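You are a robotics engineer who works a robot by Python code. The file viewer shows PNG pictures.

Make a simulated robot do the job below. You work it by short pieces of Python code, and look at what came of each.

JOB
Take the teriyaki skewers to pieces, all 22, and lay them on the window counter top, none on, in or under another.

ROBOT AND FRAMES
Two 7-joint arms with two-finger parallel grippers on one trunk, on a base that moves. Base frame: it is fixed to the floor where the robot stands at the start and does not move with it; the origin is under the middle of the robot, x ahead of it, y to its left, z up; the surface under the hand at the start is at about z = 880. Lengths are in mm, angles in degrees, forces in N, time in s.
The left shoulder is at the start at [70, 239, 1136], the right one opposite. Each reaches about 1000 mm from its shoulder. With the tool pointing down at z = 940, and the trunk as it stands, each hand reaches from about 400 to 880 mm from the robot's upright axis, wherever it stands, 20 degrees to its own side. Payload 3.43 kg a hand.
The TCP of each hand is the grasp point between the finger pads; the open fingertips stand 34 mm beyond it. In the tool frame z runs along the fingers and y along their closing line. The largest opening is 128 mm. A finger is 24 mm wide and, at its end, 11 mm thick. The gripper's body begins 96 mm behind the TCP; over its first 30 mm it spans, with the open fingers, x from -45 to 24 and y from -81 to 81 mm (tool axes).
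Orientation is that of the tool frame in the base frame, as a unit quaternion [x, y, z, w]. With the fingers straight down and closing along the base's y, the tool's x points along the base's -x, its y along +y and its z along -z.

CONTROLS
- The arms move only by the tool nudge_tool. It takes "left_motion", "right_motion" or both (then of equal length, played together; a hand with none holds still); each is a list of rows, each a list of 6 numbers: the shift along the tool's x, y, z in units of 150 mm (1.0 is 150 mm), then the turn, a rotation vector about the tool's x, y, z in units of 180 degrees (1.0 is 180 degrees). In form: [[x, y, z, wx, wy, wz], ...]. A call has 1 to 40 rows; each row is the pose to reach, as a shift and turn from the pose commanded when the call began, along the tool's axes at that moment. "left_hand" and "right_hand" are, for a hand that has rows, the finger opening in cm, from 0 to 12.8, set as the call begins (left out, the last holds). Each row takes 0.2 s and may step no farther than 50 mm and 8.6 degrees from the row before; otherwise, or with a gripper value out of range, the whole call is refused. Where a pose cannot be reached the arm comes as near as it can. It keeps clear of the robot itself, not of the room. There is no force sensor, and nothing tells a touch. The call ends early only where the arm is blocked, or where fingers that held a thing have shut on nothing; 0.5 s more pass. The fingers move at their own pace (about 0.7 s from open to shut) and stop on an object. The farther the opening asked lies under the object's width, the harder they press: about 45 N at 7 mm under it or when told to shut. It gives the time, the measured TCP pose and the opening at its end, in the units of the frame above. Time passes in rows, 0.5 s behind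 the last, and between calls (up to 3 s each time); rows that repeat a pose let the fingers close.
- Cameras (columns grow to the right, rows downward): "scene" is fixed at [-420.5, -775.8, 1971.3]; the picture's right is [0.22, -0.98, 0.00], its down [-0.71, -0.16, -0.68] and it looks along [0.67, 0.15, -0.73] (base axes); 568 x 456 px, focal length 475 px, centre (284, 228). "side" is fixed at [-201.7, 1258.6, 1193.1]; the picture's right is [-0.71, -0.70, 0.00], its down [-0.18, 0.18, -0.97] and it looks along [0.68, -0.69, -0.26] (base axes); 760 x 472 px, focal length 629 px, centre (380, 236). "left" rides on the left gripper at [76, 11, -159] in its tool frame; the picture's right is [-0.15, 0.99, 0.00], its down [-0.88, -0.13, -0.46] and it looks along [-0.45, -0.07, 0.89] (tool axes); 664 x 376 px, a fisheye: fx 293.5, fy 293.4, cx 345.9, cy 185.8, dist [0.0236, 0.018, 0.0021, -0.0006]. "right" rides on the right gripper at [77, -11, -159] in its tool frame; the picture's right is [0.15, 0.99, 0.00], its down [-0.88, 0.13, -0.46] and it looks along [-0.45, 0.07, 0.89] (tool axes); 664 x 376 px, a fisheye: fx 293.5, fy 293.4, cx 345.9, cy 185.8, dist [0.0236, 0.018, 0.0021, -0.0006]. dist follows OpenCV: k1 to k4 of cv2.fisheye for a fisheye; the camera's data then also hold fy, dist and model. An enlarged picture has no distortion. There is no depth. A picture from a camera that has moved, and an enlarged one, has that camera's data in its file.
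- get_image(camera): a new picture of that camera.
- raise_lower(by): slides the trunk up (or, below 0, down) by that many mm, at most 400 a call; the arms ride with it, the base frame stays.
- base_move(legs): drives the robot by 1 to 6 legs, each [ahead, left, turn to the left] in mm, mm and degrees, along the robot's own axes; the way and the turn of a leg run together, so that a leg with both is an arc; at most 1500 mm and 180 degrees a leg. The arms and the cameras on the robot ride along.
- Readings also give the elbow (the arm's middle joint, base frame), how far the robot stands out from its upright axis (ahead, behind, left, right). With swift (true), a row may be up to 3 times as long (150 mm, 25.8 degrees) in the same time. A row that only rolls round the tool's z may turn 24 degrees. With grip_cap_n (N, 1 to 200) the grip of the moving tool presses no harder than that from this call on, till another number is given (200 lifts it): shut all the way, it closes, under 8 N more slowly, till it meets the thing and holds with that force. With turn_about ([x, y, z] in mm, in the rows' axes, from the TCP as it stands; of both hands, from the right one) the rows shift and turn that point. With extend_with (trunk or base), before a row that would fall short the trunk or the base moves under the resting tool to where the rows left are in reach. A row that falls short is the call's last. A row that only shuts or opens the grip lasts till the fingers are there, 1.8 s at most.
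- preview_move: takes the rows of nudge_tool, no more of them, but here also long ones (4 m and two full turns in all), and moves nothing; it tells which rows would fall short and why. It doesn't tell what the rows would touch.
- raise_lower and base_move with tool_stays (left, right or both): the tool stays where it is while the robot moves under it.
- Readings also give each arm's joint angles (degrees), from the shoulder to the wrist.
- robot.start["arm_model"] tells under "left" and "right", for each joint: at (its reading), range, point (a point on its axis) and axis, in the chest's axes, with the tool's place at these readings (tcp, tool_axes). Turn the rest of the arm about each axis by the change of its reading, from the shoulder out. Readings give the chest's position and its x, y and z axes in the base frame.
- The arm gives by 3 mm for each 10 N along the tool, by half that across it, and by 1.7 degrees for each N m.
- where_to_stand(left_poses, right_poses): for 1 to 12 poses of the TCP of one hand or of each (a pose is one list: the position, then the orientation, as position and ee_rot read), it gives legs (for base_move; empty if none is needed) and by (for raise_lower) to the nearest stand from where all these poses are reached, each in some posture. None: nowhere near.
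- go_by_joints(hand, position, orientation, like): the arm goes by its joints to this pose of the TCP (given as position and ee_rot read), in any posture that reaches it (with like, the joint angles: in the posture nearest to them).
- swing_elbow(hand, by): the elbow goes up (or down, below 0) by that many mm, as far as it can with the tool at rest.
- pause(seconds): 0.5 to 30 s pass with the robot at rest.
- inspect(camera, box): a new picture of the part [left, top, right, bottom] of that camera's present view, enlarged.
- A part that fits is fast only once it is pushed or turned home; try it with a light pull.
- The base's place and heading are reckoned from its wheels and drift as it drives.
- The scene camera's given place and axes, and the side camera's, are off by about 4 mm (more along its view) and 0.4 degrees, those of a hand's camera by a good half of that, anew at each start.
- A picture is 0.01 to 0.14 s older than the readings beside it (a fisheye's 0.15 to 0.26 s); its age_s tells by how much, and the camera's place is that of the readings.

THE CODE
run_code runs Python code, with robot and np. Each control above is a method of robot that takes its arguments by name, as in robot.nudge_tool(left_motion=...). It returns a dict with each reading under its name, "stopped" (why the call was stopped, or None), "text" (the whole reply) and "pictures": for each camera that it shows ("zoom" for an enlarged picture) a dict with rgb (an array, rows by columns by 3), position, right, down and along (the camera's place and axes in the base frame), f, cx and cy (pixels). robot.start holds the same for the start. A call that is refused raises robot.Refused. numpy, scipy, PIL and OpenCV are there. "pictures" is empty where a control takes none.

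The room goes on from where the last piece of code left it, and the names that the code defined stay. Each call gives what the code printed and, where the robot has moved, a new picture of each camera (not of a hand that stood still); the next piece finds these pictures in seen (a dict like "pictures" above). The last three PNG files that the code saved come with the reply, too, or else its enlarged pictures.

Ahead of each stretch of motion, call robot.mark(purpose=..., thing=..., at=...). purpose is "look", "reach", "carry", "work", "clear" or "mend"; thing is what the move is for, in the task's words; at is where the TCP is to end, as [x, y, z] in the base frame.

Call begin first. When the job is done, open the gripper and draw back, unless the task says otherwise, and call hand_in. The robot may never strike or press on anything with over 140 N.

Request:
begin()

```text
The code runs in /workdir/runs/start0.
clock: 0.0
left_position: [565.3, -87.1, 1224.2]
left_ee_rot: [-0.001, 1.0, 0.0, -0.001]
left_finger_gap: 127.8
left_joint angles: [118.4, 0.5, -80.4, 68.0, -66.2, 108.3, -106.0]
left_elbow: [446.6, 211.0, 1345.4]
right_position: [333.1, -501.7, 1152.8]
right_ee_rot: [0.0, 1.0, 0.0, -0.001]
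right_finger_gap: 128.1
right_joint angles: [19.7, 104.9, 13.6, 119.8, -59.3, 110.5, -145.4]
right_elbow: [60.3, -651.5, 1254.2]
trunk travel left (down, up): [-616.0, 324.0]
robot x, y, heading: [-1.8, 1.1, 0.1]
stands out: [614.0, 299.0, 299.0, 737.0]
chest position: [3.2, -2.6, 1135.6]
chest axes: [[1.0, 0.0, -0.003], [0.0, 1.0, 0.0023], [0.003, -0.0023, 1.0]]
at 0 s; pictures: scene, right, left, side
```

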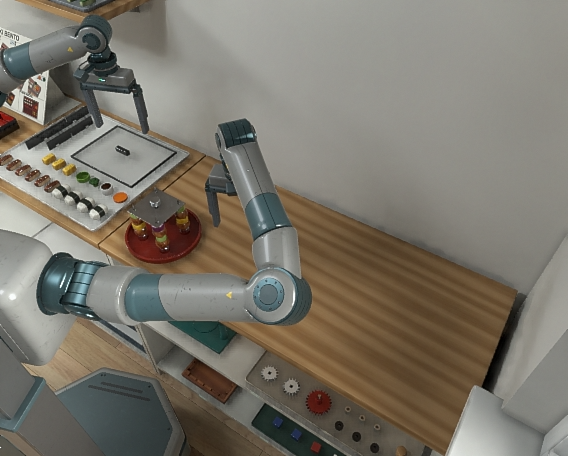

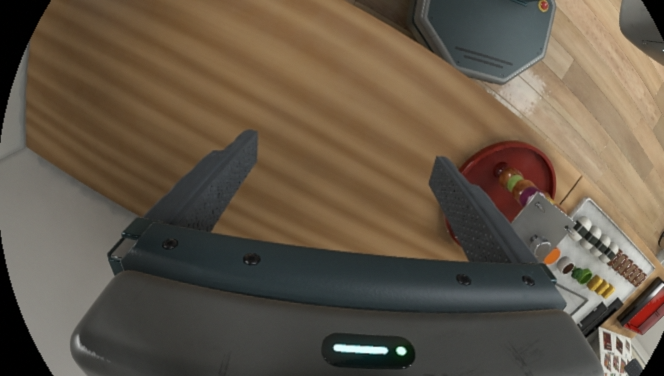

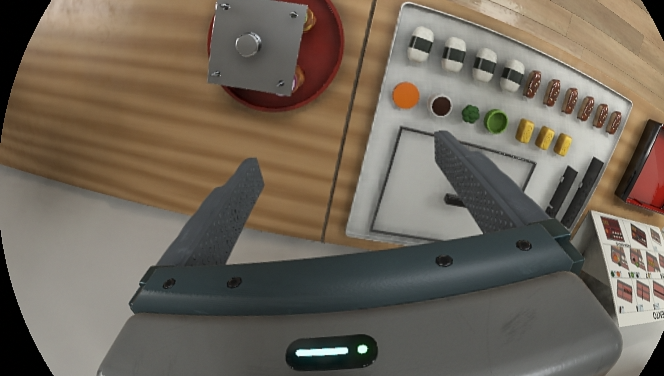

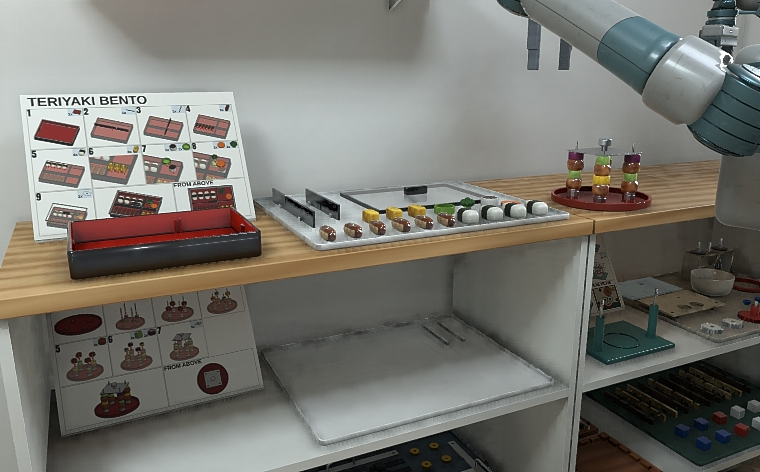

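```python
print(robot.start.keys())
print(robot.start['text'])
print(robot.start['arm_model'])
from PIL import Image
def save(p,name,scale=1):
    im=Image.fromarray(p['rgb'])
    if scale!=1: im=im.resize((int(im.width*scale),int(im.height*scale)),Image.LANCZOS)
    im.save(name)
r=robot.inspect(camera='side',box=[540,125,660,220]); z1=r['pictures']['zoom']; print(z1['rgb'].shape,{k:v for k,v in z1.items() if k!='rgb'})
r=robot.inspect(camera='scene',box=[115,180,210,270]); z2=r['pictures']['zoom']; print(z2['rgb'].shape,{k:v for k,v in z2.items() if k!='rgb'})
r=robot.inspect(camera='side',box=[40,280,270,440]); z3=r['pictures']['zoom']
```

```text
dict_keys(['stopped', 'text', 'clock', 'left_position', 'left_ee_rot', 'left_finger_gap', 'left_joint angles', 'left_elbow', 'right_position', 'right_ee_rot', 'right_finger_gap', 'right_joint angles', 'right_elbow', 'trunk travel left (down, up)', 'robot x, y, heading', 'stands out', 'chest position', 'chest axes', 'pictures', 'arm_model'])
clock: 0.0
left_position: [565.3, -87.1, 1224.2]
left_ee_rot: [-0.001, 1.0, 0.0, -0.001]
left_finger_gap: 127.8
left_joint angles: [118.4, 0.5, -80.4, 68.0, -66.2, 108.3, -106.0]
left_elbow: [446.6, 211.0, 1345.4]
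right_position: [333.1, -501.7, 1152.8]
right_ee_rot: [0.0, 1.0, 0.0, -0.001]
right_finger_gap: 128.1
right_joint angles: [19.7, 104.9, 13.6, 119.8, -59.3, 110.5, -145.4]
right_elbow: [60.3, -651.5, 1254.2]
trunk travel left (down, up): [-616.0, 324.0]
robot x, y, heading: [-1.8, 1.1, 0.1]
stands out: [614.0, 299.0, 299.0, 737.0]
chest position: [3.2, -2.6, 1135.6]
chest axes: [[1.0, 0.0, -0.003], [0.0, 1.0, 0.0023], [0.003, -0.0023, 1.0]]
{'left': {'at': [118.38, 0.48, -80.44, 68.03, -66.18, 108.34, -106.04], 'range': [[-66.0, 170.0], [-23.0, 147.0], [-147.0, 147.0], [2.0, 144.0], [-164.0, 164.0], [-115.0, 115.0], [-172.0, 172.0]], 'point': [[66.6, 165.9, 0.2], [66.6, 242.1, 0.0], [179.5, 243.3, 61.4], [440.5, 213.9, 209.7], [496.1, 128.2, 256.8], [556.0, -80.3, 330.0], [556.3, -80.5, 275.0]], 'axis': [[0.0, -1.0, 0.0023], [-0.478, 0.002, 0.8783], [-0.8783, -0.0095, -0.478], [0.4726, -0.168, -0.8651], [-0.2617, 0.9106, -0.3198], [0.9607, 0.2776, 0.0041], [-0.0054, 0.0041, 1.0]], 'slides': [False, False, False, False, False, False, False], 'tcp': [557.3, -81.2, 94.0], 'tool_axes': [[-1.0, -0.0013, -0.0054], [-0.0013, 1.0, -0.0041], [0.0054, -0.0041, -1.0]]}, 'right': {'at': [19.74, 104.91, 13.65, 119.78, -59.32, 110.5, -145.39], 'range': [[-66.0, 170.0], [-23.0, 147.0], [-147.0, 147.0], [2.0, 144.0], [-164.0, 164.0], [-115.0, 115.0], [-172.0, 172.0]], 'point': [[66.6, -160.7, 0.9], [66.6, -236.8, 1.1], [55.3, -360.9, 32.5], [56.3, -648.5, 123.5], [150.2, -617.4, 177.2], [326.3, -495.3, 257.7], [326.5, -495.5, 202.7]], 'axis': [[0.0, -1.0, 0.0023], [-0.9402, -0.0008, -0.3406], [-0.0877, -0.9658, 0.2442], [-0.5417, 0.2519, 0.8019], [0.7691, 0.5335, 0.3519], [-0.568, 0.823, -0.0061], [0.005, -0.0039, -1.0]], 'slides': [False, False, False, False, False, False, False], 'tcp':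 [327.4, -496.3, 21.7], 'tool_axes': [[-1.0, -0.0001, -0.005], [-0.0001, 1.0, -0.0039], [0.005, -0.0039, -1.0]]}}
(472, 760, 3) {'position': array([-201.7, 1258.6, 1193.1]), 'right': array([-0.7149, -0.6993,  0.    ]), 'down': array([-0.1795,  0.1835, -0.9665]), 'along': array([ 0.6758, -0.6909, -0.2567]), 'f': 3126.4, 'cx': -713.1, 'cy': 551.5, 'age_s': 0.018}
(456, 568, 3) {'position': array([-420.5, -775.8, 1971.3]), 'right': array([ 0.2157, -0.9765,  0.    ]), 'down': array([-0.7131, -0.1576, -0.6831]), 'along': array([ 0.667 ,  0.1474, -0.7303]), 'f': 2407.5, 'cx': 899.6, 'cy': 243.2, 'age_s': 0.047}
at 0 s; pictures: 002_zoom.png, 003_zoom.png, 004_zoom.png
```

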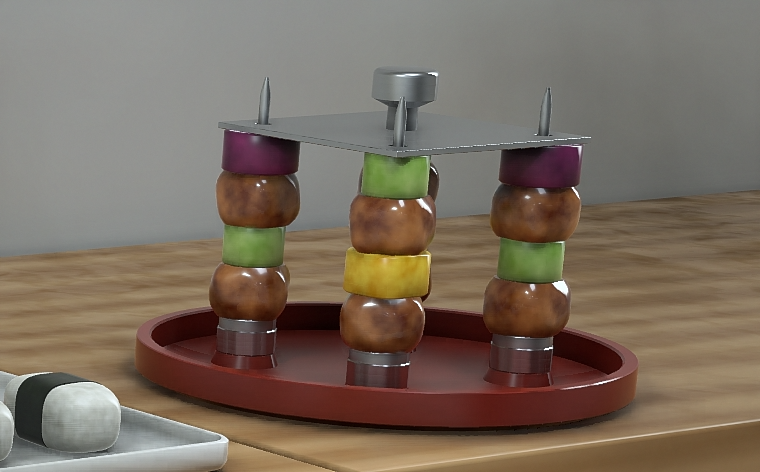

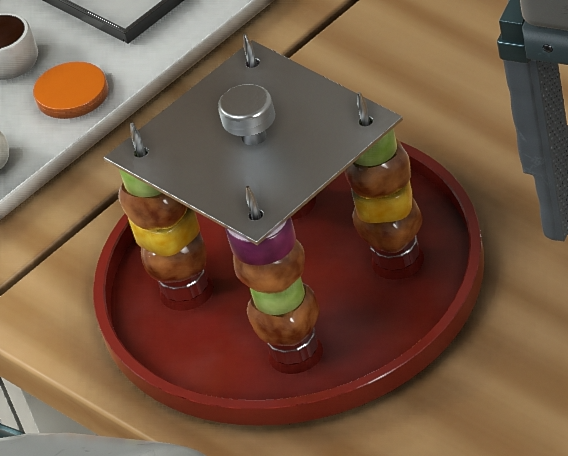

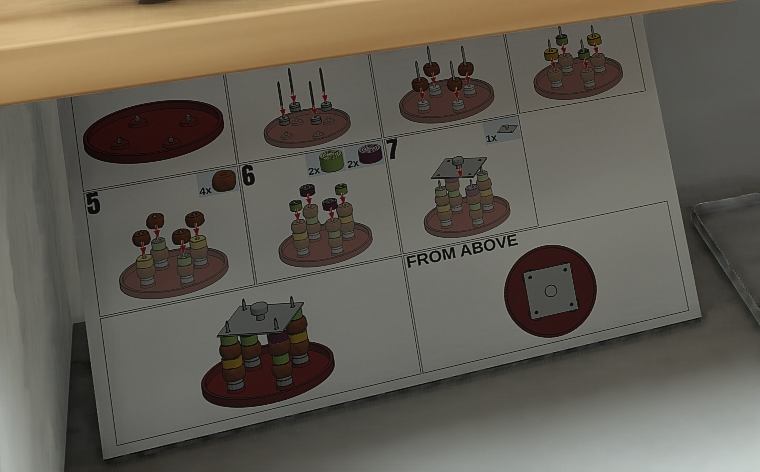

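```python
r=robot.inspect(camera='side',box=[50,300,110,345]); 
r=robot.inspect(camera='side',box=[100,295,160,340]); 
r=robot.inspect(camera='side',box=[550,180,620,215]); 
```

```text
at 0 s; pictures: 005_zoom.png, 006_zoom.png, 007_zoom.png
```

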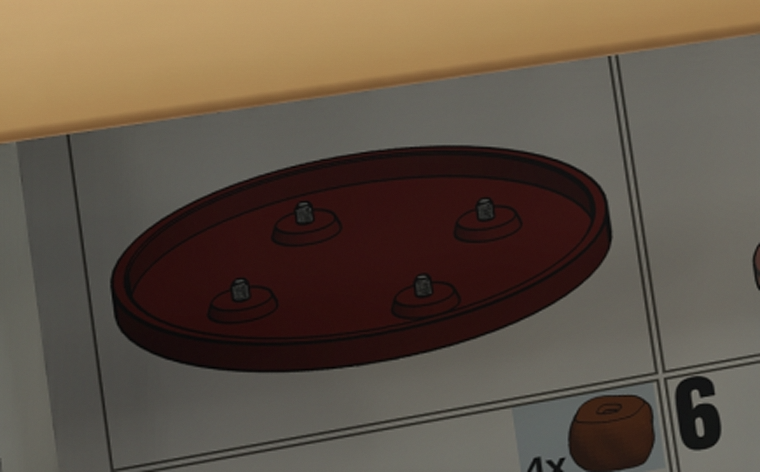

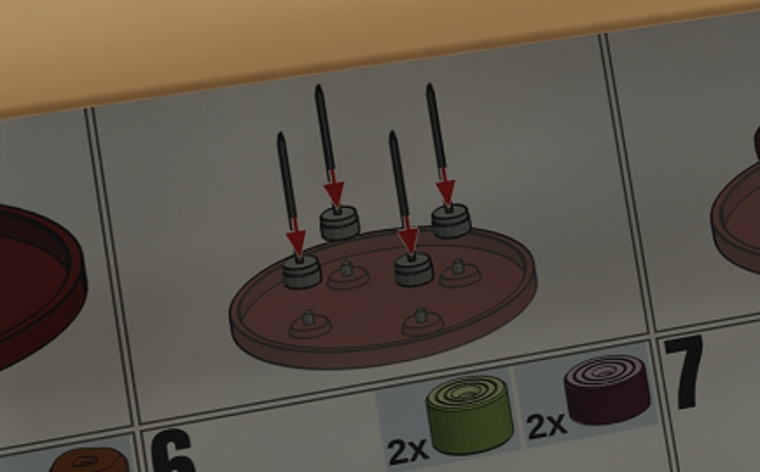

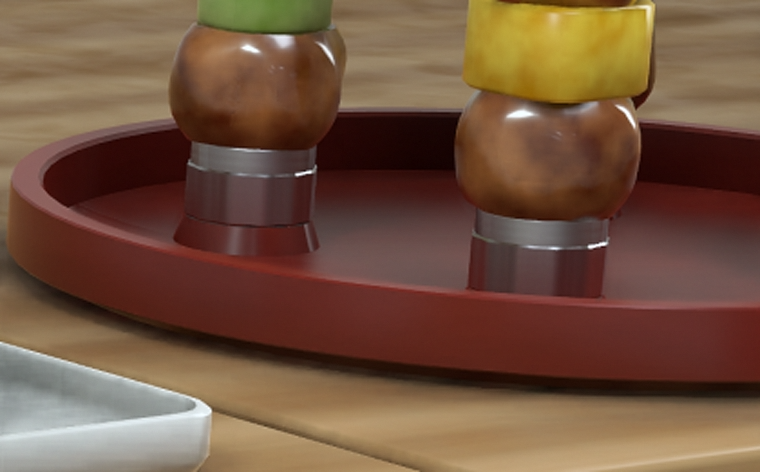

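```python
r=robot.inspect(camera='scene',box=[340,230,568,456]); 
r=robot.inspect(camera='side',box=[560,0,760,200]); 
r=robot.inspect(camera='scene',box=[0,0,284,228]); 
```

```text
at 0 s; pictures: 008_zoom.png, 009_zoom.png, 010_zoom.png
```

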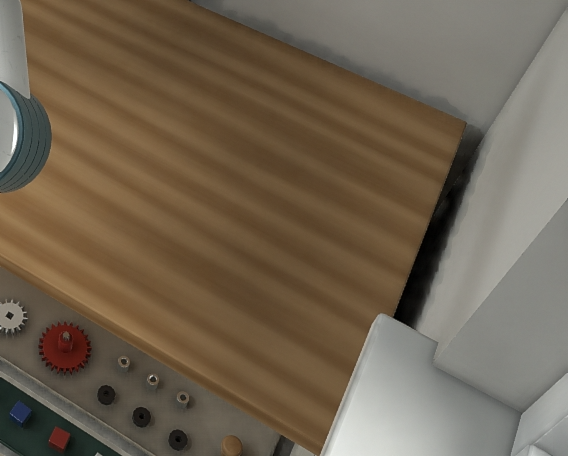

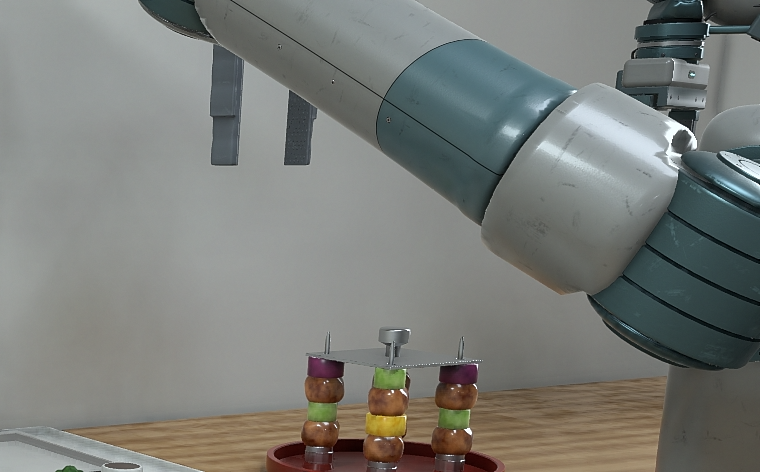

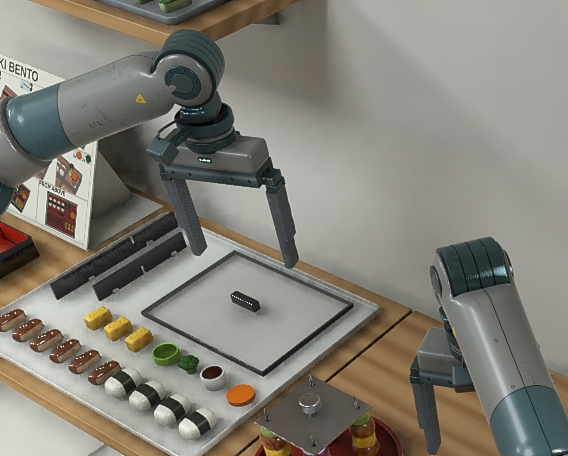

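```python
r=robot.inspect(camera='left',box=[190,0,370,125]); zl=r['pictures']['zoom']; print({k:v for k,v in zl.items() if k!='rgb'})
r=robot.inspect(camera='right',box=[440,130,590,270]); zr=r['pictures']['zoom']; print({k:v for k,v in zr.items() if k!='rgb'})
r=robot.inspect(camera='right',box=[0,0,200,300]); 
for c,p in robot.start['pictures'].items(): print(c,{k:v for k,v in p.items() if k!='rgb'})
```

```text
{'position': array([ 489.2,  -76.7, 1384.8]), 'right': array([ 0.147 ,  0.9891, -0.0011]), 'down': array([ 0.8808, -0.1304,  0.4553]), 'along': array([ 0.4503, -0.0679, -0.8903]), 'f': 867.6, 'cx': 582.4, 'cy': 770.4, 'age_s': 0.178}
{'position': array([ 257.8, -512.5, 1311.2]), 'right': array([-0.1475,  0.9891,  0.    ]), 'down': array([0.8801, 0.1312, 0.4563]), 'along': array([ 0.4513,  0.0674, -0.8899]), 'f': 876.3, 'cx': -290.7, 'cy': 274.5, 'age_s': 0.236}
scene {'position': array([-420.5, -775.8, 1971.3]), 'right': array([ 0.2157, -0.9765,  0.    ]), 'down': array([-0.7131, -0.1576, -0.6831]), 'along': array([ 0.667 ,  0.1474, -0.7303]), 'f': 475.2, 'cx': 284.0, 'cy': 228.0, 'age_s': 0.047}
right {'position': array([ 257.8, -512.5, 1311.2]), 'right': array([-0.1475,  0.9891,  0.    ]), 'down': array([0.8801, 0.1312, 0.4563]), 'along': array([ 0.4513,  0.0674, -0.8899]), 'f': 293.5, 'cx': 345.9, 'cy': 185.8, 'fy': 293.4, 'dist': array([ 0.0236,  0.018 ,  0.0021, -0.0006]), 'model': 'fisheye', 'age_s': 0.236}
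left {'position': array([ 489.2,  -76.7, 1384.8]), 'right': array([ 0.147 ,  0.9891, -0.0011]), 'down': array([ 0.8808, -0.1304,  0.4553]), 'along': array([ 0.4503, -0.0679, -0.8903]), 'f': 293.5, 'cx': 345.9, 'cy': 185.8, 'fy': 293.4, 'dist': array([ 0.0236,  0.018 ,  0.0021, -0.0006]), 'model': 'fisheye', 'age_s': 0.178}
side {'position': array([-201.7, 1258.6, 1193.1]), 'right': array([-0.7149, -0.6993,  0.    ]), 'down': array([-0.1795,  0.1835, -0.9665]), 'along': array([ 0.6758, -0.6909, -0.2567]), 'f': 629.3, 'cx': 380.0, 'cy': 236.0, 'age_s': 0.018}
at 0 s; pictures: 011_zoom.png, 012_zoom.png, 013_zoom.png
```

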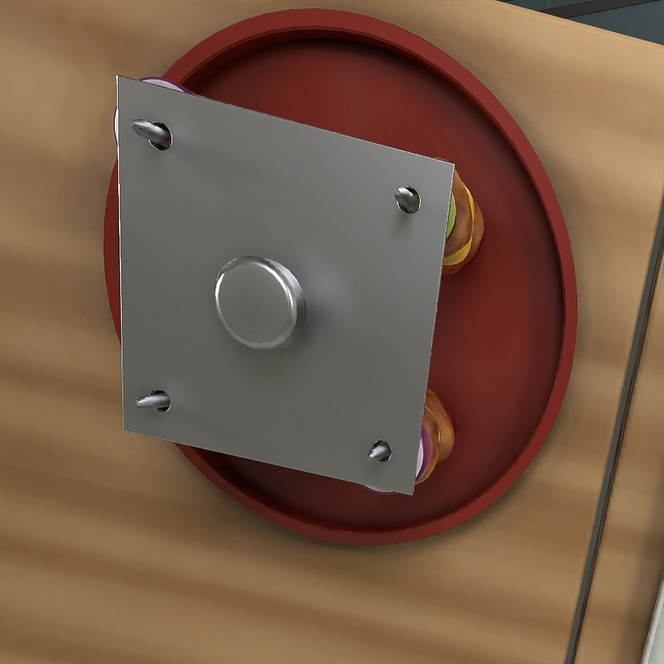

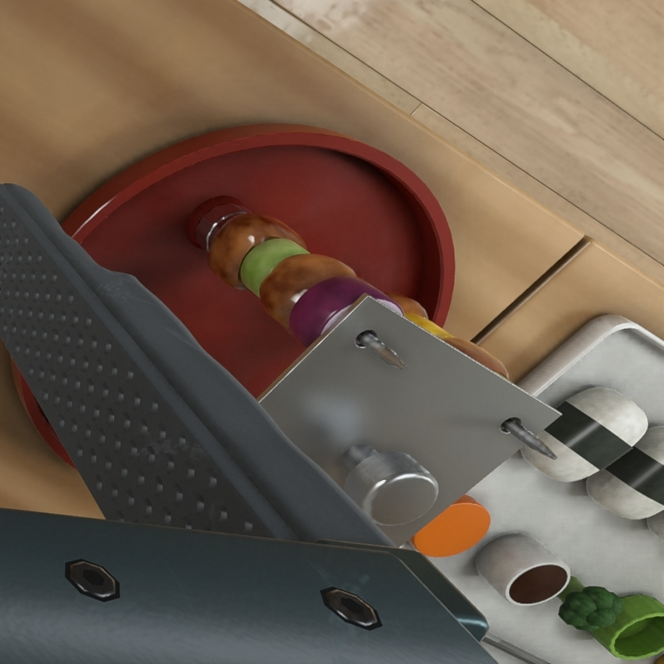

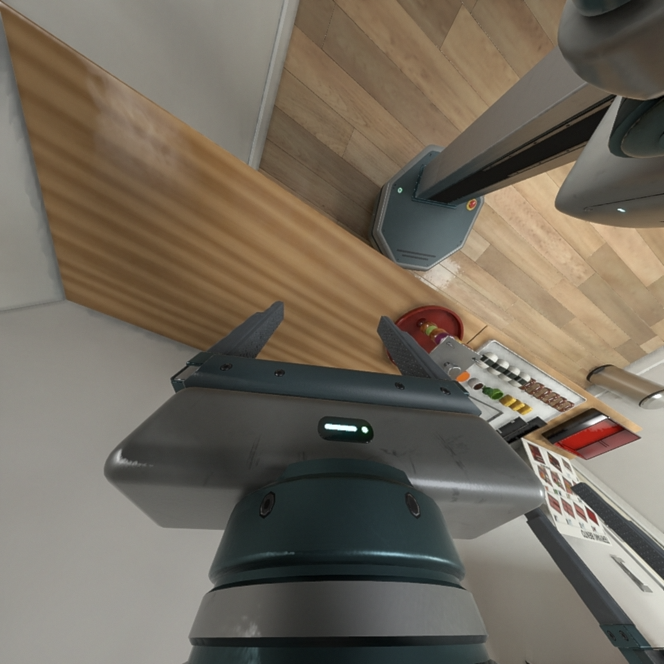

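```python
import cv2
from scipy.spatial.transform import Rotation as Rot
from scipy.optimize import least_squares
np.set_printoptions(precision=1,suppress=True,linewidth=160)
def ray(p,u,v):
    if p.get('model')=='fisheye':
        K=np.array([[p['f'],0,p['cx']],[0,p['fy'],p['cy']],[0,0,1]])
        xy=cv2.fisheye.undistortPoints(np.array([[[u,v]]],float),K,np.array(p['dist'],float))[0,0]
    else: xy=np.array([(u-p['cx'])/p['f'],(v-p['cy'])/p['f']])
    d=np.array(p['along'])+xy[0]*np.array(p['right'])+xy[1]*np.array(p['down'])
    return np.array(p['position'],float),d/np.linalg.norm(d)
def proj(p,X):
    X=np.atleast_2d(np.array(X,float))-np.array(p['position'])
    c=np.stack([X@p['right'],X@p['down'],X@p['along']],1)
    if p.get('model')=='fisheye':
        r=np.hypot(c[:,0],c[:,1]); th=np.arctan2(r,c[:,2]); k=p['dist']
        thd=th*(1+k[0]*th**2+k[1]*th**4+k[2]*th**6+k[3]*th**8); s=thd/np.maximum(r,1e-9)
        o=np.stack([p['cx']+p['f']*c[:,0]*s,p['cy']+p['fy']*c[:,1]*s],1)
    else: o=np.stack([p['cx']+p['f']*c[:,0]/c[:,2],p['cy']+p['f']*c[:,1]/c[:,2]],1)
    return o[0] if len(o)==1 else o
def onz(p,u,v,z):
    o,d=ray(p,u,v); return o+d*(z-o[2])/d[2]
def tri(obs):
    A=np.zeros((3,3));b=np.zeros(3);R=[]
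    for p,u,v in obs:
        o,d=ray(p,u,v);M=np.eye(3)-np.outer(d,d);A+=M;b+=M@o;R.append((o,M))
    X=np.linalg.solve(A,b)
    return X,[round(float(np.linalg.norm(M@(X-o))),1) for o,M in R]
# tips : A near-right(purple), B near-left(green), C far-left(purple), D far-right(green)
obs={'A':[(z1,548.5,88),(z2,249,186),(zl,132,125),(zr,405,366)],
'B':[(z1,402,97),(z2,132.5,122),(zl,402,194),(zr,555,458)],
'C':[(z1,266.5,77),(z2,246,35),(zl,370,456)],
'D':[(z2,360,93),(zl,135,405)],
'K':[(z1,406,69),(z2,245,101),(zl,254,302),(zr,397,495)]}
for k,o in obs.items(): print(k,*tri(o))
S=robot.start['pictures']['scene']
for n,(u,v) in dict(backright=(517,290),front_near_right=(440,450),front_left=(100,246),back_left=(207,155),front=(260,343)).items(): print(n,onz(S,u,v,880))
```

```text
A [ 407.2 -220.3 1024.6] [3.0, 5.4, 1.6, 5.1]
B [ 440.1 -135.6 1024.6] [2.6, 5.9, 2.5, 4.6]
C [ 525.3 -169.8 1023.6] [3.1, 4.1, 4.6]
D [ 492.5 -254.9 1021.4] [3.0, 3.0]
K [ 465.3 -194.7 1029.8] [4.2, 5.3, 2.1, 4.9]
backright [  484.7 -1244.5   880. ]
front_near_right [    0.3 -1032.4   880. ]
front_left [382.6 -26.  880. ]
back_left [ 873.6 -200.2  880. ]
front [ 168.7 -582.6  880. ]
at 0 s; pictures: none, as the robot has not moved
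```

```python
def zoom(cam,box): return robot.inspect(camera=cam,box=[float(b) for b in box])['pictures']['zoom']
zs_f=zoom('side',[500,5,600,80])
zc_f=zoom('scene',[70,60,170,140])
zr_f=zoom('right',[200,100,500,260])
for z in (zs_f,zc_f,zr_f): print(z['rgb'].shape,z['f'],z['cx'],z['cy'])
def pose(r,h): return np.array(r[h+'_position'],float),Rot.from_quat(r[h+'_ee_rot'])
P,Rm=pose(robot.start,'left')
for s in (-1,1):
    for x in (-12,12):
        X=P+Rm.apply([x,s*64,34]); print(s,x,proj(zs_f,X),proj(zc_f,X))
P,Rm=pose(robot.start,'right')
for s in (-1,1):
    for x in (-12,12):
        X=P+Rm.apply([x,s*64,34]); print(s,x,proj(zr_f,X))
```

```text
(472, 760, 3) 3960.2 -689.9 1453.8
(456, 568, 3) 2698.9 1215.5 955.0
(664, 664, 3) 580.1 321.2 345.3
-1 -12 [441.4 409.9] [413.2 393.2]
-1 12 [499.6 409.9] [392.8 421.5]
1 -12 [261.9 410.4] [173.8 361. ]
1 12 [321.7 410.4] [150.8 388.5]
-1 -12 [137.7 294.8]
-1 12 [138.  229.6]
1 -12 [485.6 342. ]
1 12 [504.4 282.1]
at 0 s; pictures: 014_zoom.png, 015_zoom.png, 016_zoom.png
```

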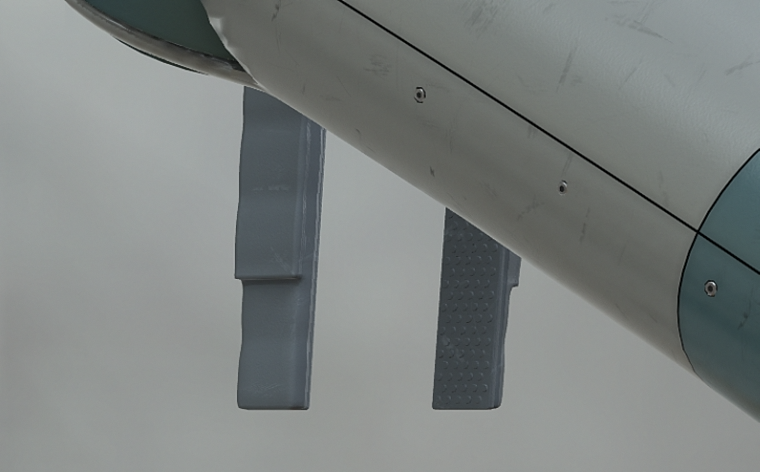

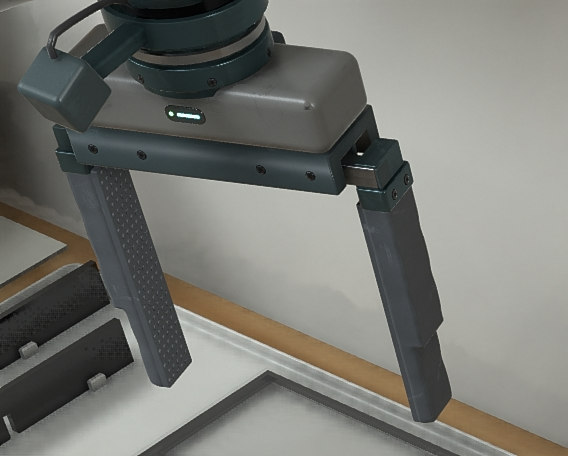

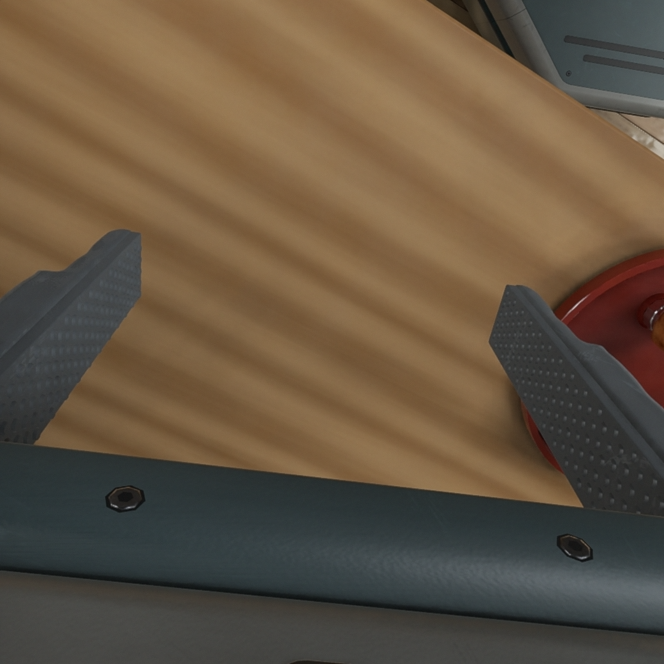

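```python
CORR={c:np.zeros(6) for c in ('scene','side','left','right')}
def cc(p,cam,c=None):
    c=CORR[cam] if c is None else c
    M=np.stack([p['right'],p['down'],p['along']],1)
    M2=M@Rot.from_rotvec(np.radians(c[3:])).as_matrix()
    q=dict(p); q['position']=np.array(p['position'])+M@c[:3]; q['right'],q['down'],q['along']=M2.T
    return q
camof={id(z1):'side',id(z2):'scene',id(zl):'left',id(zr):'right'}
obs.update({'cA':[(zl,117,74),(z2,257,241),(z1,591,137),(zr,368,294)],'cB':[(zl,455,164),(z2,105,158),(z1,397,152),(zr,562,415)],
 'cC':[(zl,414,495),(z2,252,39),(z1,219,122)],'cD':[(zl,124,430),(z2,402,118)],
 'hA':[(zl,160,136),(z2,255,215),(z1,544,135),(zr,366,339)],'hB':[(zl,408,200),(z2,140,151),(z1,399,146),(zr,512,426)],
 'hC':[(zl,381,451),(z2,251,62),(z1,263,124)],'hD':[(zl,160,401),(z2,365,121)]})
OBS=[(k,camof[id(p)],p,u,v) for k,o in obs.items() for p,u,v in o]
PL,RL=pose(robot.start,'left');PR,RR=pose(robot.start,'right')
FIX=[('side',zs_f,PL+RL.apply([-12,-64,34]),432,409,1.5),('side',zs_f,PL+RL.apply([12,-64,34]),492,409,1.5),('side',zs_f,PL+RL.apply([12,64,34]),310,409,1.5),
('scene',zc_f,PL+RL.apply([12,-64,34]),413,421,1.5),('scene',zc_f,PL+RL.apply([-12,64,34]),192,361,1.5),('scene',zc_f,PL+RL.apply([12,64,34]),168,388,1.5),
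('right',zr_f,PR+RR.apply([-12,-64,34]),142,294,.7),('right',zr_f,PR+RR.apply([12,-64,34]),141,232,.7),('right',zr_f,PR+RR.apply([-12,64,34]),489,343,.7),('right',zr_f,PR+RR.apply([12,64,34]),507,284,.7)]
def BA(OBS,FIX,verbose=True):
    cams=list(CORR); names=sorted({o[0] for o in OBS})
    X0=[tri([(cc(p,c),u,v) for k,c,p,u,v in OBS if k==n])[0] for n in names]
    def res(x):
        C={c:x[6*i:6*i+6] for i,c in enumerate(cams)}; X=x[24:].reshape(-1,3); r=[]
        for k,c,p,u,v in OBS:
            q=cc(p,c,C[c]); Xi=X[names.index(k)]; r+=list((proj(q,Xi)-[u,v])*((Xi-q['position'])@q['along'])/q['f']/0.6)
        for c,p,Xi,u,v,s in FIX:
            q=cc(p,c,C[c]); r+=list((proj(q,Xi)-[u,v])*((Xi-q['position'])@q['along'])/q['f']/s)
        for c in cams: r+=list(C[c]/(np.array([3,3,5,.3,.3,.3])*(1 if c in('scene','side') else .6)))
        return np.array(r)
    s=least_squares(res,np.concatenate([np.concatenate([CORR[c] for c in cams]),np.ravel(X0)]))
    for i,c in enumerate(cams): CORR[c]=s.x[6*i:6*i+6].copy()
    X=dict(zip(names,s.x[24:].reshape(-1,3)))
    if verbose:
        print('rms',np.sqrt(np.mean(s.fun[:-24]**2)),'max',np.abs(s.fun[:-24]).max())
        for c in cams: print(c,np.round(CORR[c],2).tolist())
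        for n in names: print(n,X[n])
    return X
PTS=BA(OBS,FIX)
zs_a=zoom('side',[555,135,650,212])
zc_e=zoom('scene',[60,200,155,276])
zs_e=zoom('side',[540,190,667,269])
```

```text
rms 0.623497426203867 max 1.9170006997029443
scene [-0.79, 0.24, -3.64, -0.05, -0.27, -0.03]
side [-0.42, -0.23, -1.78, -0.06, 0.14, 0.06]
left [-0.05, -0.65, -0.73, 0.07, 0.02, 0.12]
right [-1.07, -0.63, -1.01, -0.17, -0.03, 0.1]
A [ 404.8 -217.9 1024.6]
B [ 437.6 -133.2 1024.7]
C [ 520.9 -166.3 1024.6]
D [ 488.8 -250.5 1024.4]
K [ 462.8 -192.6 1030. ]
cA [ 385.5 -226.6 1002.3]
cB [ 428.6 -114.8 1002. ]
cC [ 540.3 -157.4 1002.2]
cD [ 497.  -269.5 1001.2]
hA [ 404.6 -217.7 1002.5]
hB [ 436.9 -133.7 1002.8]
hC [ 521.  -165.8 1002.5]
hD [ 488.7 -250.1 1002.5]
at 0 s; pictures: 017_zoom.png, 018_zoom.png, 019_zoom.png
```

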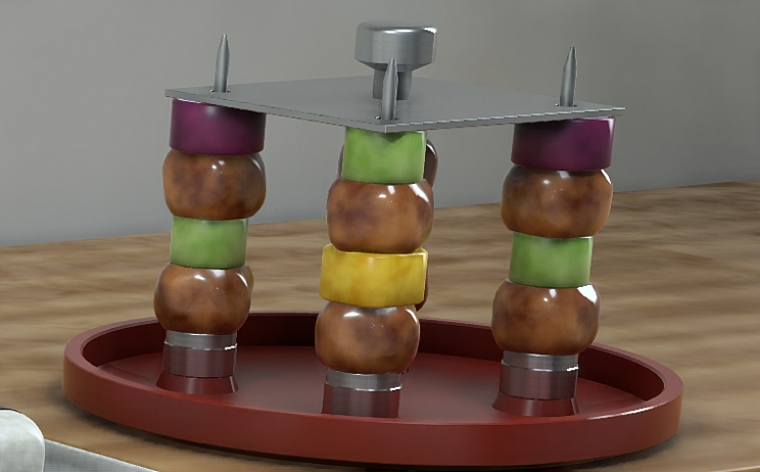

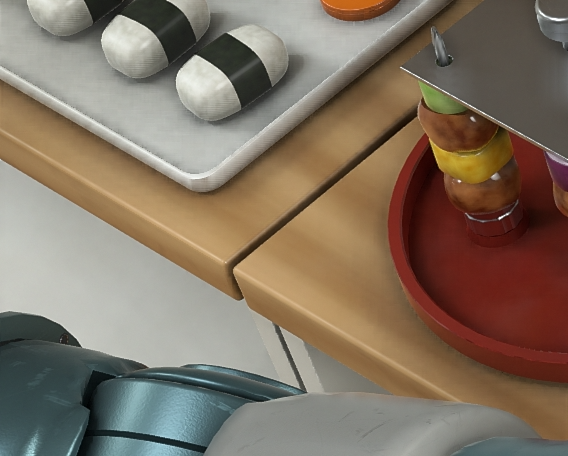

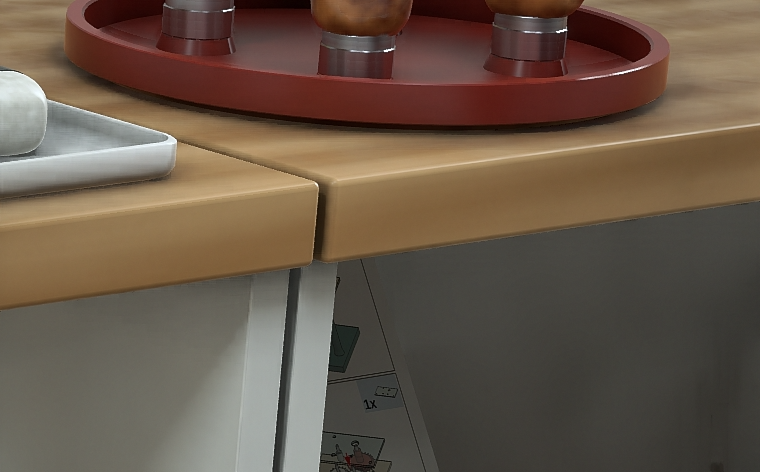

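```python
print('counter corner',tri([(cc(zc_e,'scene'),235,269),(cc(zs_e,'side'),329,180)]))
q=cc(zs_a,'side')
def zat(q,u,v,xy,rad=0):
    o,d=ray(q,u,v); h=np.hypot(*(np.array(xy[:2])-o[:2]))-rad; return o+d*h/np.hypot(d[0],d[1])
def wid(q,u1,u2,v,xy): return np.linalg.norm((zat(q,u1,v,xy)-zat(q,u2,v,xy))[:2])
print('knob top',zat(q,396,24,PTS['K']),'knob bottom',zat(q,396,62,PTS['K'],13),'dia',wid(q,356,437,42,PTS['K']))
for v,r in [(171,16),(237,12),(287,13),(355,12),(368,13),(399,13),(416,16)]: print('A',v,zat(q,548,v,PTS['A'],r))
for v,r in [(183,13),(253,12),(307,17),(374,12),(389,13)]: print('B',v,zat(q,375,v,PTS['B'],r))
for v,r in [(154,16),(219,12),(268,13),(334,12),(348,13),(378,13)]: print('C',v,zat(q,208,v,PTS['C'],r))
print('onion',wid(q,513,613,145,PTS['A']),'ball',wid(q,502,613,202,PTS['A']),'leek',wid(q,511,592,260,PTS['A']),'ball',wid(q,491,599,320,PTS['A']),'foot',wid(q,501,578,380,PTS['A']),'yellow',wid(q,321,428,277,PTS['B']),'rod',wid(q,560,575,95,PTS['A']))
# platter rim (outer top edge)
rim=[(cc(zs_a,'side'),[(63,357),(684,398),(380,428),(280,313),(200,410),(560,423)]),(cc(zl,'left'),[(316,8),(578,310),(362,545),(104,245),(500,107),(520,470)]),(cc(z2,'scene'),[(93,290),(485,241),(440,160)])]
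def f(x): return [np.hypot(*(onz(p,u,v,x[2])[:2]-x[:2]))-x[3] for p,l in rim for u,v in l]
s=least_squares(f,[463,-192,898,110]);print(s.x,s.fun)
S=cc(robot.start['pictures']['scene'],'scene')
for n,(u,v) in dict(backright=(517,290),front_near_right=(440,450),front_left=(100,246),back_left=(207,155),front=(260,343)).items(): print(n,onz(S,u,v,880))
```

```text
counter corner (array([385.5, -10. , 876.1]), [0.9, 0.9])
knob top [ 463.7 -192.2 1030.9] knob bottom [ 457.1 -180.9 1017.7] dia 29.63591459591039
A 171 [ 402.4 -201.6  978.9]
A 237 [ 401.7 -206.2  953. ]
A 287 [ 399.6 -206.   933.8]
A 355 [ 397.6 -207.8  907.2]
A 368 [ 396.8 -207.1  902.3]
A 399 [ 395.7 -207.5  890.1]
A 416 [ 394. -205.  884.]
B 183 [ 433.4 -120.8  979.8]
B 253 [ 431.8 -122.7  953.3]
B 307 [ 428.1 -118.8  933.8]
B 374 [ 428.2 -124.3  907.4]
B 389 [ 427.4 -123.6  901.9]
C 154 [ 516.4 -150.6  979.4]
C 219 [ 516.5 -155.1  953.1]
C 268 [ 514.7 -154.9  933.8]
C 334 [ 513.4 -156.7  907.2]
C 348 [ 512.5 -156.   901.7]
C 378 [ 511.7 -156.4  889.6]
onion 35.742033455122325 ball 39.82252535669734 leek 29.17420868695115 ball 39.05840401062375 foot 27.958031967628354 yellow 38.166514378162795 rod 5.34426603249401
[ 463.7 -192.9  895.3  117. ] [-0.6  0.9  2.3  2.4  4.9 -5.1  0.7 -0.5 -1.7 -0.5 -1.1 -3.4  0.9  0.2  0.6]
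backright [  481.8 -1237.9   880. ]
front_near_right [   -2.8 -1027.9   880. ]
front_left [377.8 -17.5 880. ]
back_left [ 869.6 -191.1  880. ]
front [ 164.7 -576.8  880. ]
at 0 s; pictures: none, as the robot has not moved
```

```python
YAW=-21.0
O=np.array([385.5,-10.]); Dv=np.array([np.cos(np.radians(YAW)),np.sin(np.radians(YAW))]); Av=np.array([Dv[1],-Dv[0]])
def ad(a,d): return O+a*Av+d*Dv
def toad(X): return np.array([(np.array(X[:2])-O)@Av,(np.array(X[:2])-O)@Dv])
SD=cc(robot.start['pictures']['side'],'side')
print('bracket',tri([(SD,390,10),(S,139,12)]),toad(tri([(SD,390,10),(S,139,12)])[0]))
for z in (1300,1350,1400,1450): print(z,toad(onz(S,45,2,z)),toad(onz(S,80,20,z)),toad(onz(S,145,2,z)))
for n,(u,v) in dict(backright=(517,290),front_near_right=(440,450),front_left=(100,246),back_left=(207,155),front=(260,343)).items(): print(n,toad(onz(S,u,v,877)))
DOWN=Rot.from_quat([0,1,0,0])
def Rz(yaw): return Rot.from_euler('z',yaw,degrees=True)*DOWN
CMD={'left':[np.array(robot.start['left_position'],float),DOWN],'right':[np.array(robot.start['right_position'],float),DOWN]}
def rows_of(h,poses):
    P0,R0=CMD[h]
    return [list(map(float,np.r_[R0.inv().apply(np.array(P)-P0)/150,(R0.inv()*R).as_rotvec()/np.pi])) for P,R in poses]
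def plan(h,wps,acc=22.,n=None,start=None):
    """wps: (pos, rot, corner radius, max mm per row on the leg that leads there)"""
    P0,R0=start or CMD[h]
    P=[np.array(P0,float)]+[np.array(w[0],float) for w in wps]; Rs=[R0]+[w[1] for w in wps]
    L=[np.linalg.norm(P[i+1]-P[i]) for i in range(len(wps))]
    rad=[0]+[min(wps[i][2],L[i]*(1 if i==0 or wps[i-1][2]==0 else .5),L[i+1]*(1 if i==len(wps)-2 or wps[i+1][2]==0 else .5)) for i in range(len(wps)-1)]+[0]
    pts=[P[0]];rs=[R0];vm=[wps[0][3]]
    for i in range(len(wps)):
        u=(P[i+1]-P[i])/max(L[i],1e-9); a=P[i]+u*rad[i]; b=P[i+1]-u*rad[i+1]; rv=(Rs[i].inv()*Rs[i+1]).as_rotvec()
        for t in np.linspace(0,1,int(max(np.linalg.norm(b-a),np.degrees(np.linalg.norm(rv))*3,8))+1)[1:]:
            pts.append(a+(b-a)*t); rs.append(Rs[i]*Rot.from_rotvec(rv*t)); vm.append(wps[i][3])
        if rad[i+1]>0:
            c=P[i+1]+(P[i+2]-P[i+1])/L[i+1]*rad[i+1]
            for t in np.linspace(0,1,40)[1:]:
                pts.append((1-t)**2*b+2*t*(1-t)*P[i+1]+t*t*c); rs.append(Rs[i+1]); vm.append(wps[i][3]*(1-t)+wps[i+1][3]*t)
    pts=np.array(pts)
    ds=np.array([max(np.linalg.norm(pts[i+1]-pts[i]),np.degrees((rs[i].inv()*rs[i+1]).magnitude())*5.9,1e-6) for i in range(len(pts)-1)])
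    v=np.array(vm,float); v[0]=0; v[-1]=0
    for i in range(1,len(v)): v[i]=min(v[i],np.sqrt(v[i-1]**2+2*acc*ds[i-1]))
    for i in range(len(v)-2,-1,-1): v[i]=min(v[i],np.sqrt(v[i+1]**2+2*acc*.7*ds[i]))
    T=np.r_[0,np.cumsum(2*ds/np.maximum(v[1:]+v[:-1],1e-3))]
    N=max(int(np.ceil(T[-1])),n or 1); out=[]
    for t in np.linspace(0,T[-1],N+1)[1:]:
        k=min(np.searchsorted(T,t),len(T)-1); w=(t-T[k-1])/(T[k]-T[k-1])
        out.append((pts[k-1]*(1-w)+pts[k]*w,rs[k-1]*Rot.from_rotvec((rs[k-1].inv()*rs[k]).as_rotvec()*w)))
    out[-1]=(P[-1],Rs[-1])
    return out
LAST=robot.start
def run(left=None,right=None,lg=None,rg=None,quiet=False,**kw):
    global LAST
    a=dict(kw)
    if left: a['left_motion']=rows_of('left',left)
    if right: a['right_motion']=rows_of('right',right)
    if lg is not None: a['left_hand']=lg/10
    if rg is not None: a['right_hand']=rg/10
    r=robot.nudge_tool(**a); LAST=r
    for h,ps in (('left',left),('right',right)):
        if not ps: continue
        P,R=pose(r,h)
        if not quiet or r['stopped']: print(h,len(ps),'rows t',r['clock'],'at',P,'err',P-ps[-1][0],'rot',np.round(np.degrees((R*ps[-1][1].inv()).as_rotvec()),2).tolist(),'gap',r[h+'_finger_gap'])
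        CMD[h]=[P,R] if r['stopped'] else [np.array(ps[-1][0]),ps[-1][1]]
    if r['stopped']: print(r['text']); raise RuntimeError('stopped: '+str(r['stopped']))
    return r
def V(xy,z): return np.array([xy[0],xy[1],z],float)
RY=Rz(YAW)
test=[V(PTS['K'],1110),V(PTS['K'],1048),V(PTS['B'],1110),V(PTS['B'],940),V(PTS['C'],940),V(PTS['A'],940),V(ad(320,80),915),V(ad(620,80),915),V(ad(620,330),915),V(ad(320,380),915),V(ad(200,380),930)]
print(robot.preview_move(right_motion=rows_of('right',[(p,RY) for p in test]))['text'])
print(robot.preview_move(left_motion=rows_of('left',[(np.array([500,140,1224.]),DOWN)]))['text'])
```

```text
bracket (array([ 973.9,   14.1, 1338.2]), [0.0, 0.0]) [-233.3  540.7]
1300 [-644.4  481. ] [-424.9  450.5] [-350.7  673.3]
1350 [-522.1  409.6] [-318.8  381.4] [-250.2  587.7]
1400 [-399.7  338.2] [-212.7  312.3] [-149.6  502. ]
1450 [-277.3  266.9] [-106.6  243.2] [-49.  416.4]
backright [1112.1  532.7]
front_near_right [1089.7    3.6]
front_left [ 7.  -3.1]
back_left [ -7.1 519.6]
front [607.2  -1.7]
right hand would fall short: row 5, 7, 8 (row 5: the arm would meet the other arm; short by 10.0 mm and 0.0 degrees; another posture of the arm reaches the last pose; with extend_with the robot looks for a place from which the rows are in reach)
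every row is in reach
at 0 s; pictures: scene, side
```

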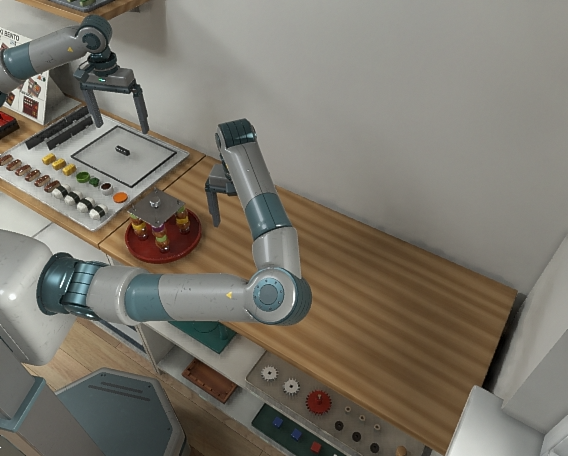

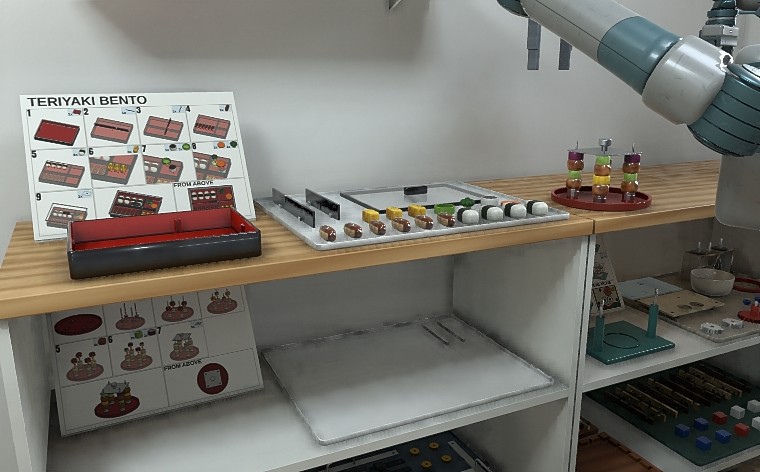

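```python
for d in (80,130,180,250,330,400):
    for a in (310,470,630):
        t=robot.preview_move(right_motion=rows_of('right',[(V(PTS['A'],1080),RY),(V(ad(a,d),1000),RY),(V(ad(a,d),912),RY)]))['text']
        print(a,d,ad(a,d),t.split('\n')[0][:260])
```

```text
310 80 [ 349.1 -328.1] right hand would fall short: row 3 (row 3: joint 4 at its end (1 is at the shoulder); short by 88.0 mm and 0.0 degrees; the last pose is in reach with the trunk moved by -100.0 mm; with extend_with the robot looks for a place from which the rows are in reach)
470 80 [ 291.8 -477.5] every row is in reach
630 80 [ 234.4 -626.8] every row is in reach
310 130 [ 395.8 -346. ] every row is in reach
470 130 [ 338.4 -495.4] every row is in reach
630 130 [ 281.1 -644.7] every row is in reach
310 180 [ 442.5 -363.9] every row is in reach
470 180 [ 385.1 -513.3] every row is in reach
630 180 [ 327.8 -662.7] every row is in reach
310 250 [ 507.8 -389. ] every row is in reach
470 250 [ 450.5 -538.4] every row is in reach
630 250 [ 393.1 -687.7] every row is in reach
310 330 [ 582.5 -417.7] every row is in reach
470 330 [ 525.1 -567. ] every row is in reach
630 330 [ 467.8 -716.4] every row is in reach
310 400 [ 647.8 -442.8] every row is in reach
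470 400 [ 590.5 -592.1] every row is in reach
630 400 [ 533.2 -741.5] every row is in reach
at 0 s; pictures: scene, side
```

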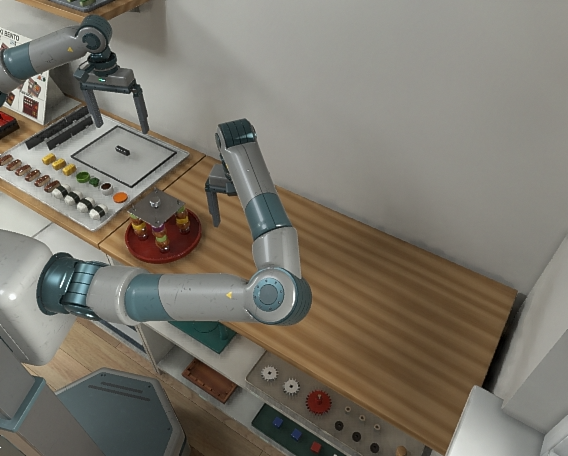

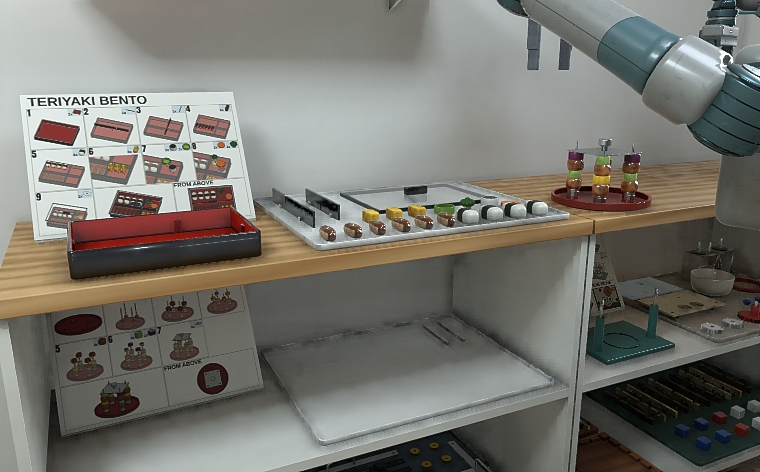

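```python
K=np.array([463.0,-192.2])
robot.mark(purpose='reach',thing='top plate of the teriyaki skewers',at=V(K,1047).tolist())
pr=plan('right',[(V(K,1095),RY,0,42)])
pl=plan('left',[([500,140,1224],RY,0,45)])
pl=pl+[pl[-1]]*(len(pr)-len(pl))
r=run(left=pl,right=pr,rg=56)
print(r['text'])
def zoom_at(cam,X,half):
    p=robot.get_image(camera=cam)['pictures'][cam]; u,v=proj(cc(p,cam),X); H,W=p['rgb'].shape[:2]
    hy=half if cam in('left','right') else half*H/W
    return zoom(cam,[max(u-half,0),max(v-hy,0),min(u+half,W),min(v+hy,H)])
za=zoom_at('right',V(K,1000),110)
zb=zoom_at('side',V(K,1020),64)
zc=zoom_at('scene',V(K,1020),48)
ST1=r
```

```text
left 11 rows t 3.5 at [ 499.5  141.5 1227. ] err [-0.5  1.5  3. ] rot [0.09, -0.13, 0.27] gap 127.8
right 11 rows t 3.5 at [ 463.2 -190.7 1097.1] err [0.2 1.5 2.1] rot [0.04, 0.23, 0.13] gap 55.8
clock: 3.5
left_position: [499.5, 141.5, 1227.0]
left_ee_rot: [0.18, 0.984, 0.001, 0.001]
left_finger_gap: 127.8
left_joint angles: [127.5, 32.3, -89.6, 100.0, -54.8, 103.7, -128.6]
left_elbow: [370.2, 441.3, 1363.7]
right_position: [463.2, -190.7, 1097.1]
right_ee_rot: [0.181, 0.983, 0.0, -0.002]
right_finger_gap: 55.8
right_joint angles: [-37.2, 142.4, 55.7, 121.2, -53.7, 74.1, -93.4]
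right_elbow: [300.1, -479.6, 1408.4]
left joints allow a turn about the tool's z of: [50.0, -330.0]
right joints allow a turn about the tool's z of: [270.0, -90.0]
trunk travel left (down, up): [-616.0, 324.0]
robot x, y, heading: [-1.8, 1.1, 0.1]
stands out: [549.0, 299.0, 509.0, 563.0]
chest position: [4.4, 0.3, 1135.3]
chest axes: [[1.0, 0.0, -0.0035], [0.0, 1.0, 0.0002], [0.0035, -0.0002, 1.0]]
at 3 s; pictures: scene, right, left, side, 044_zoom.png, 046_zoom.png, 048_zoom.png
```

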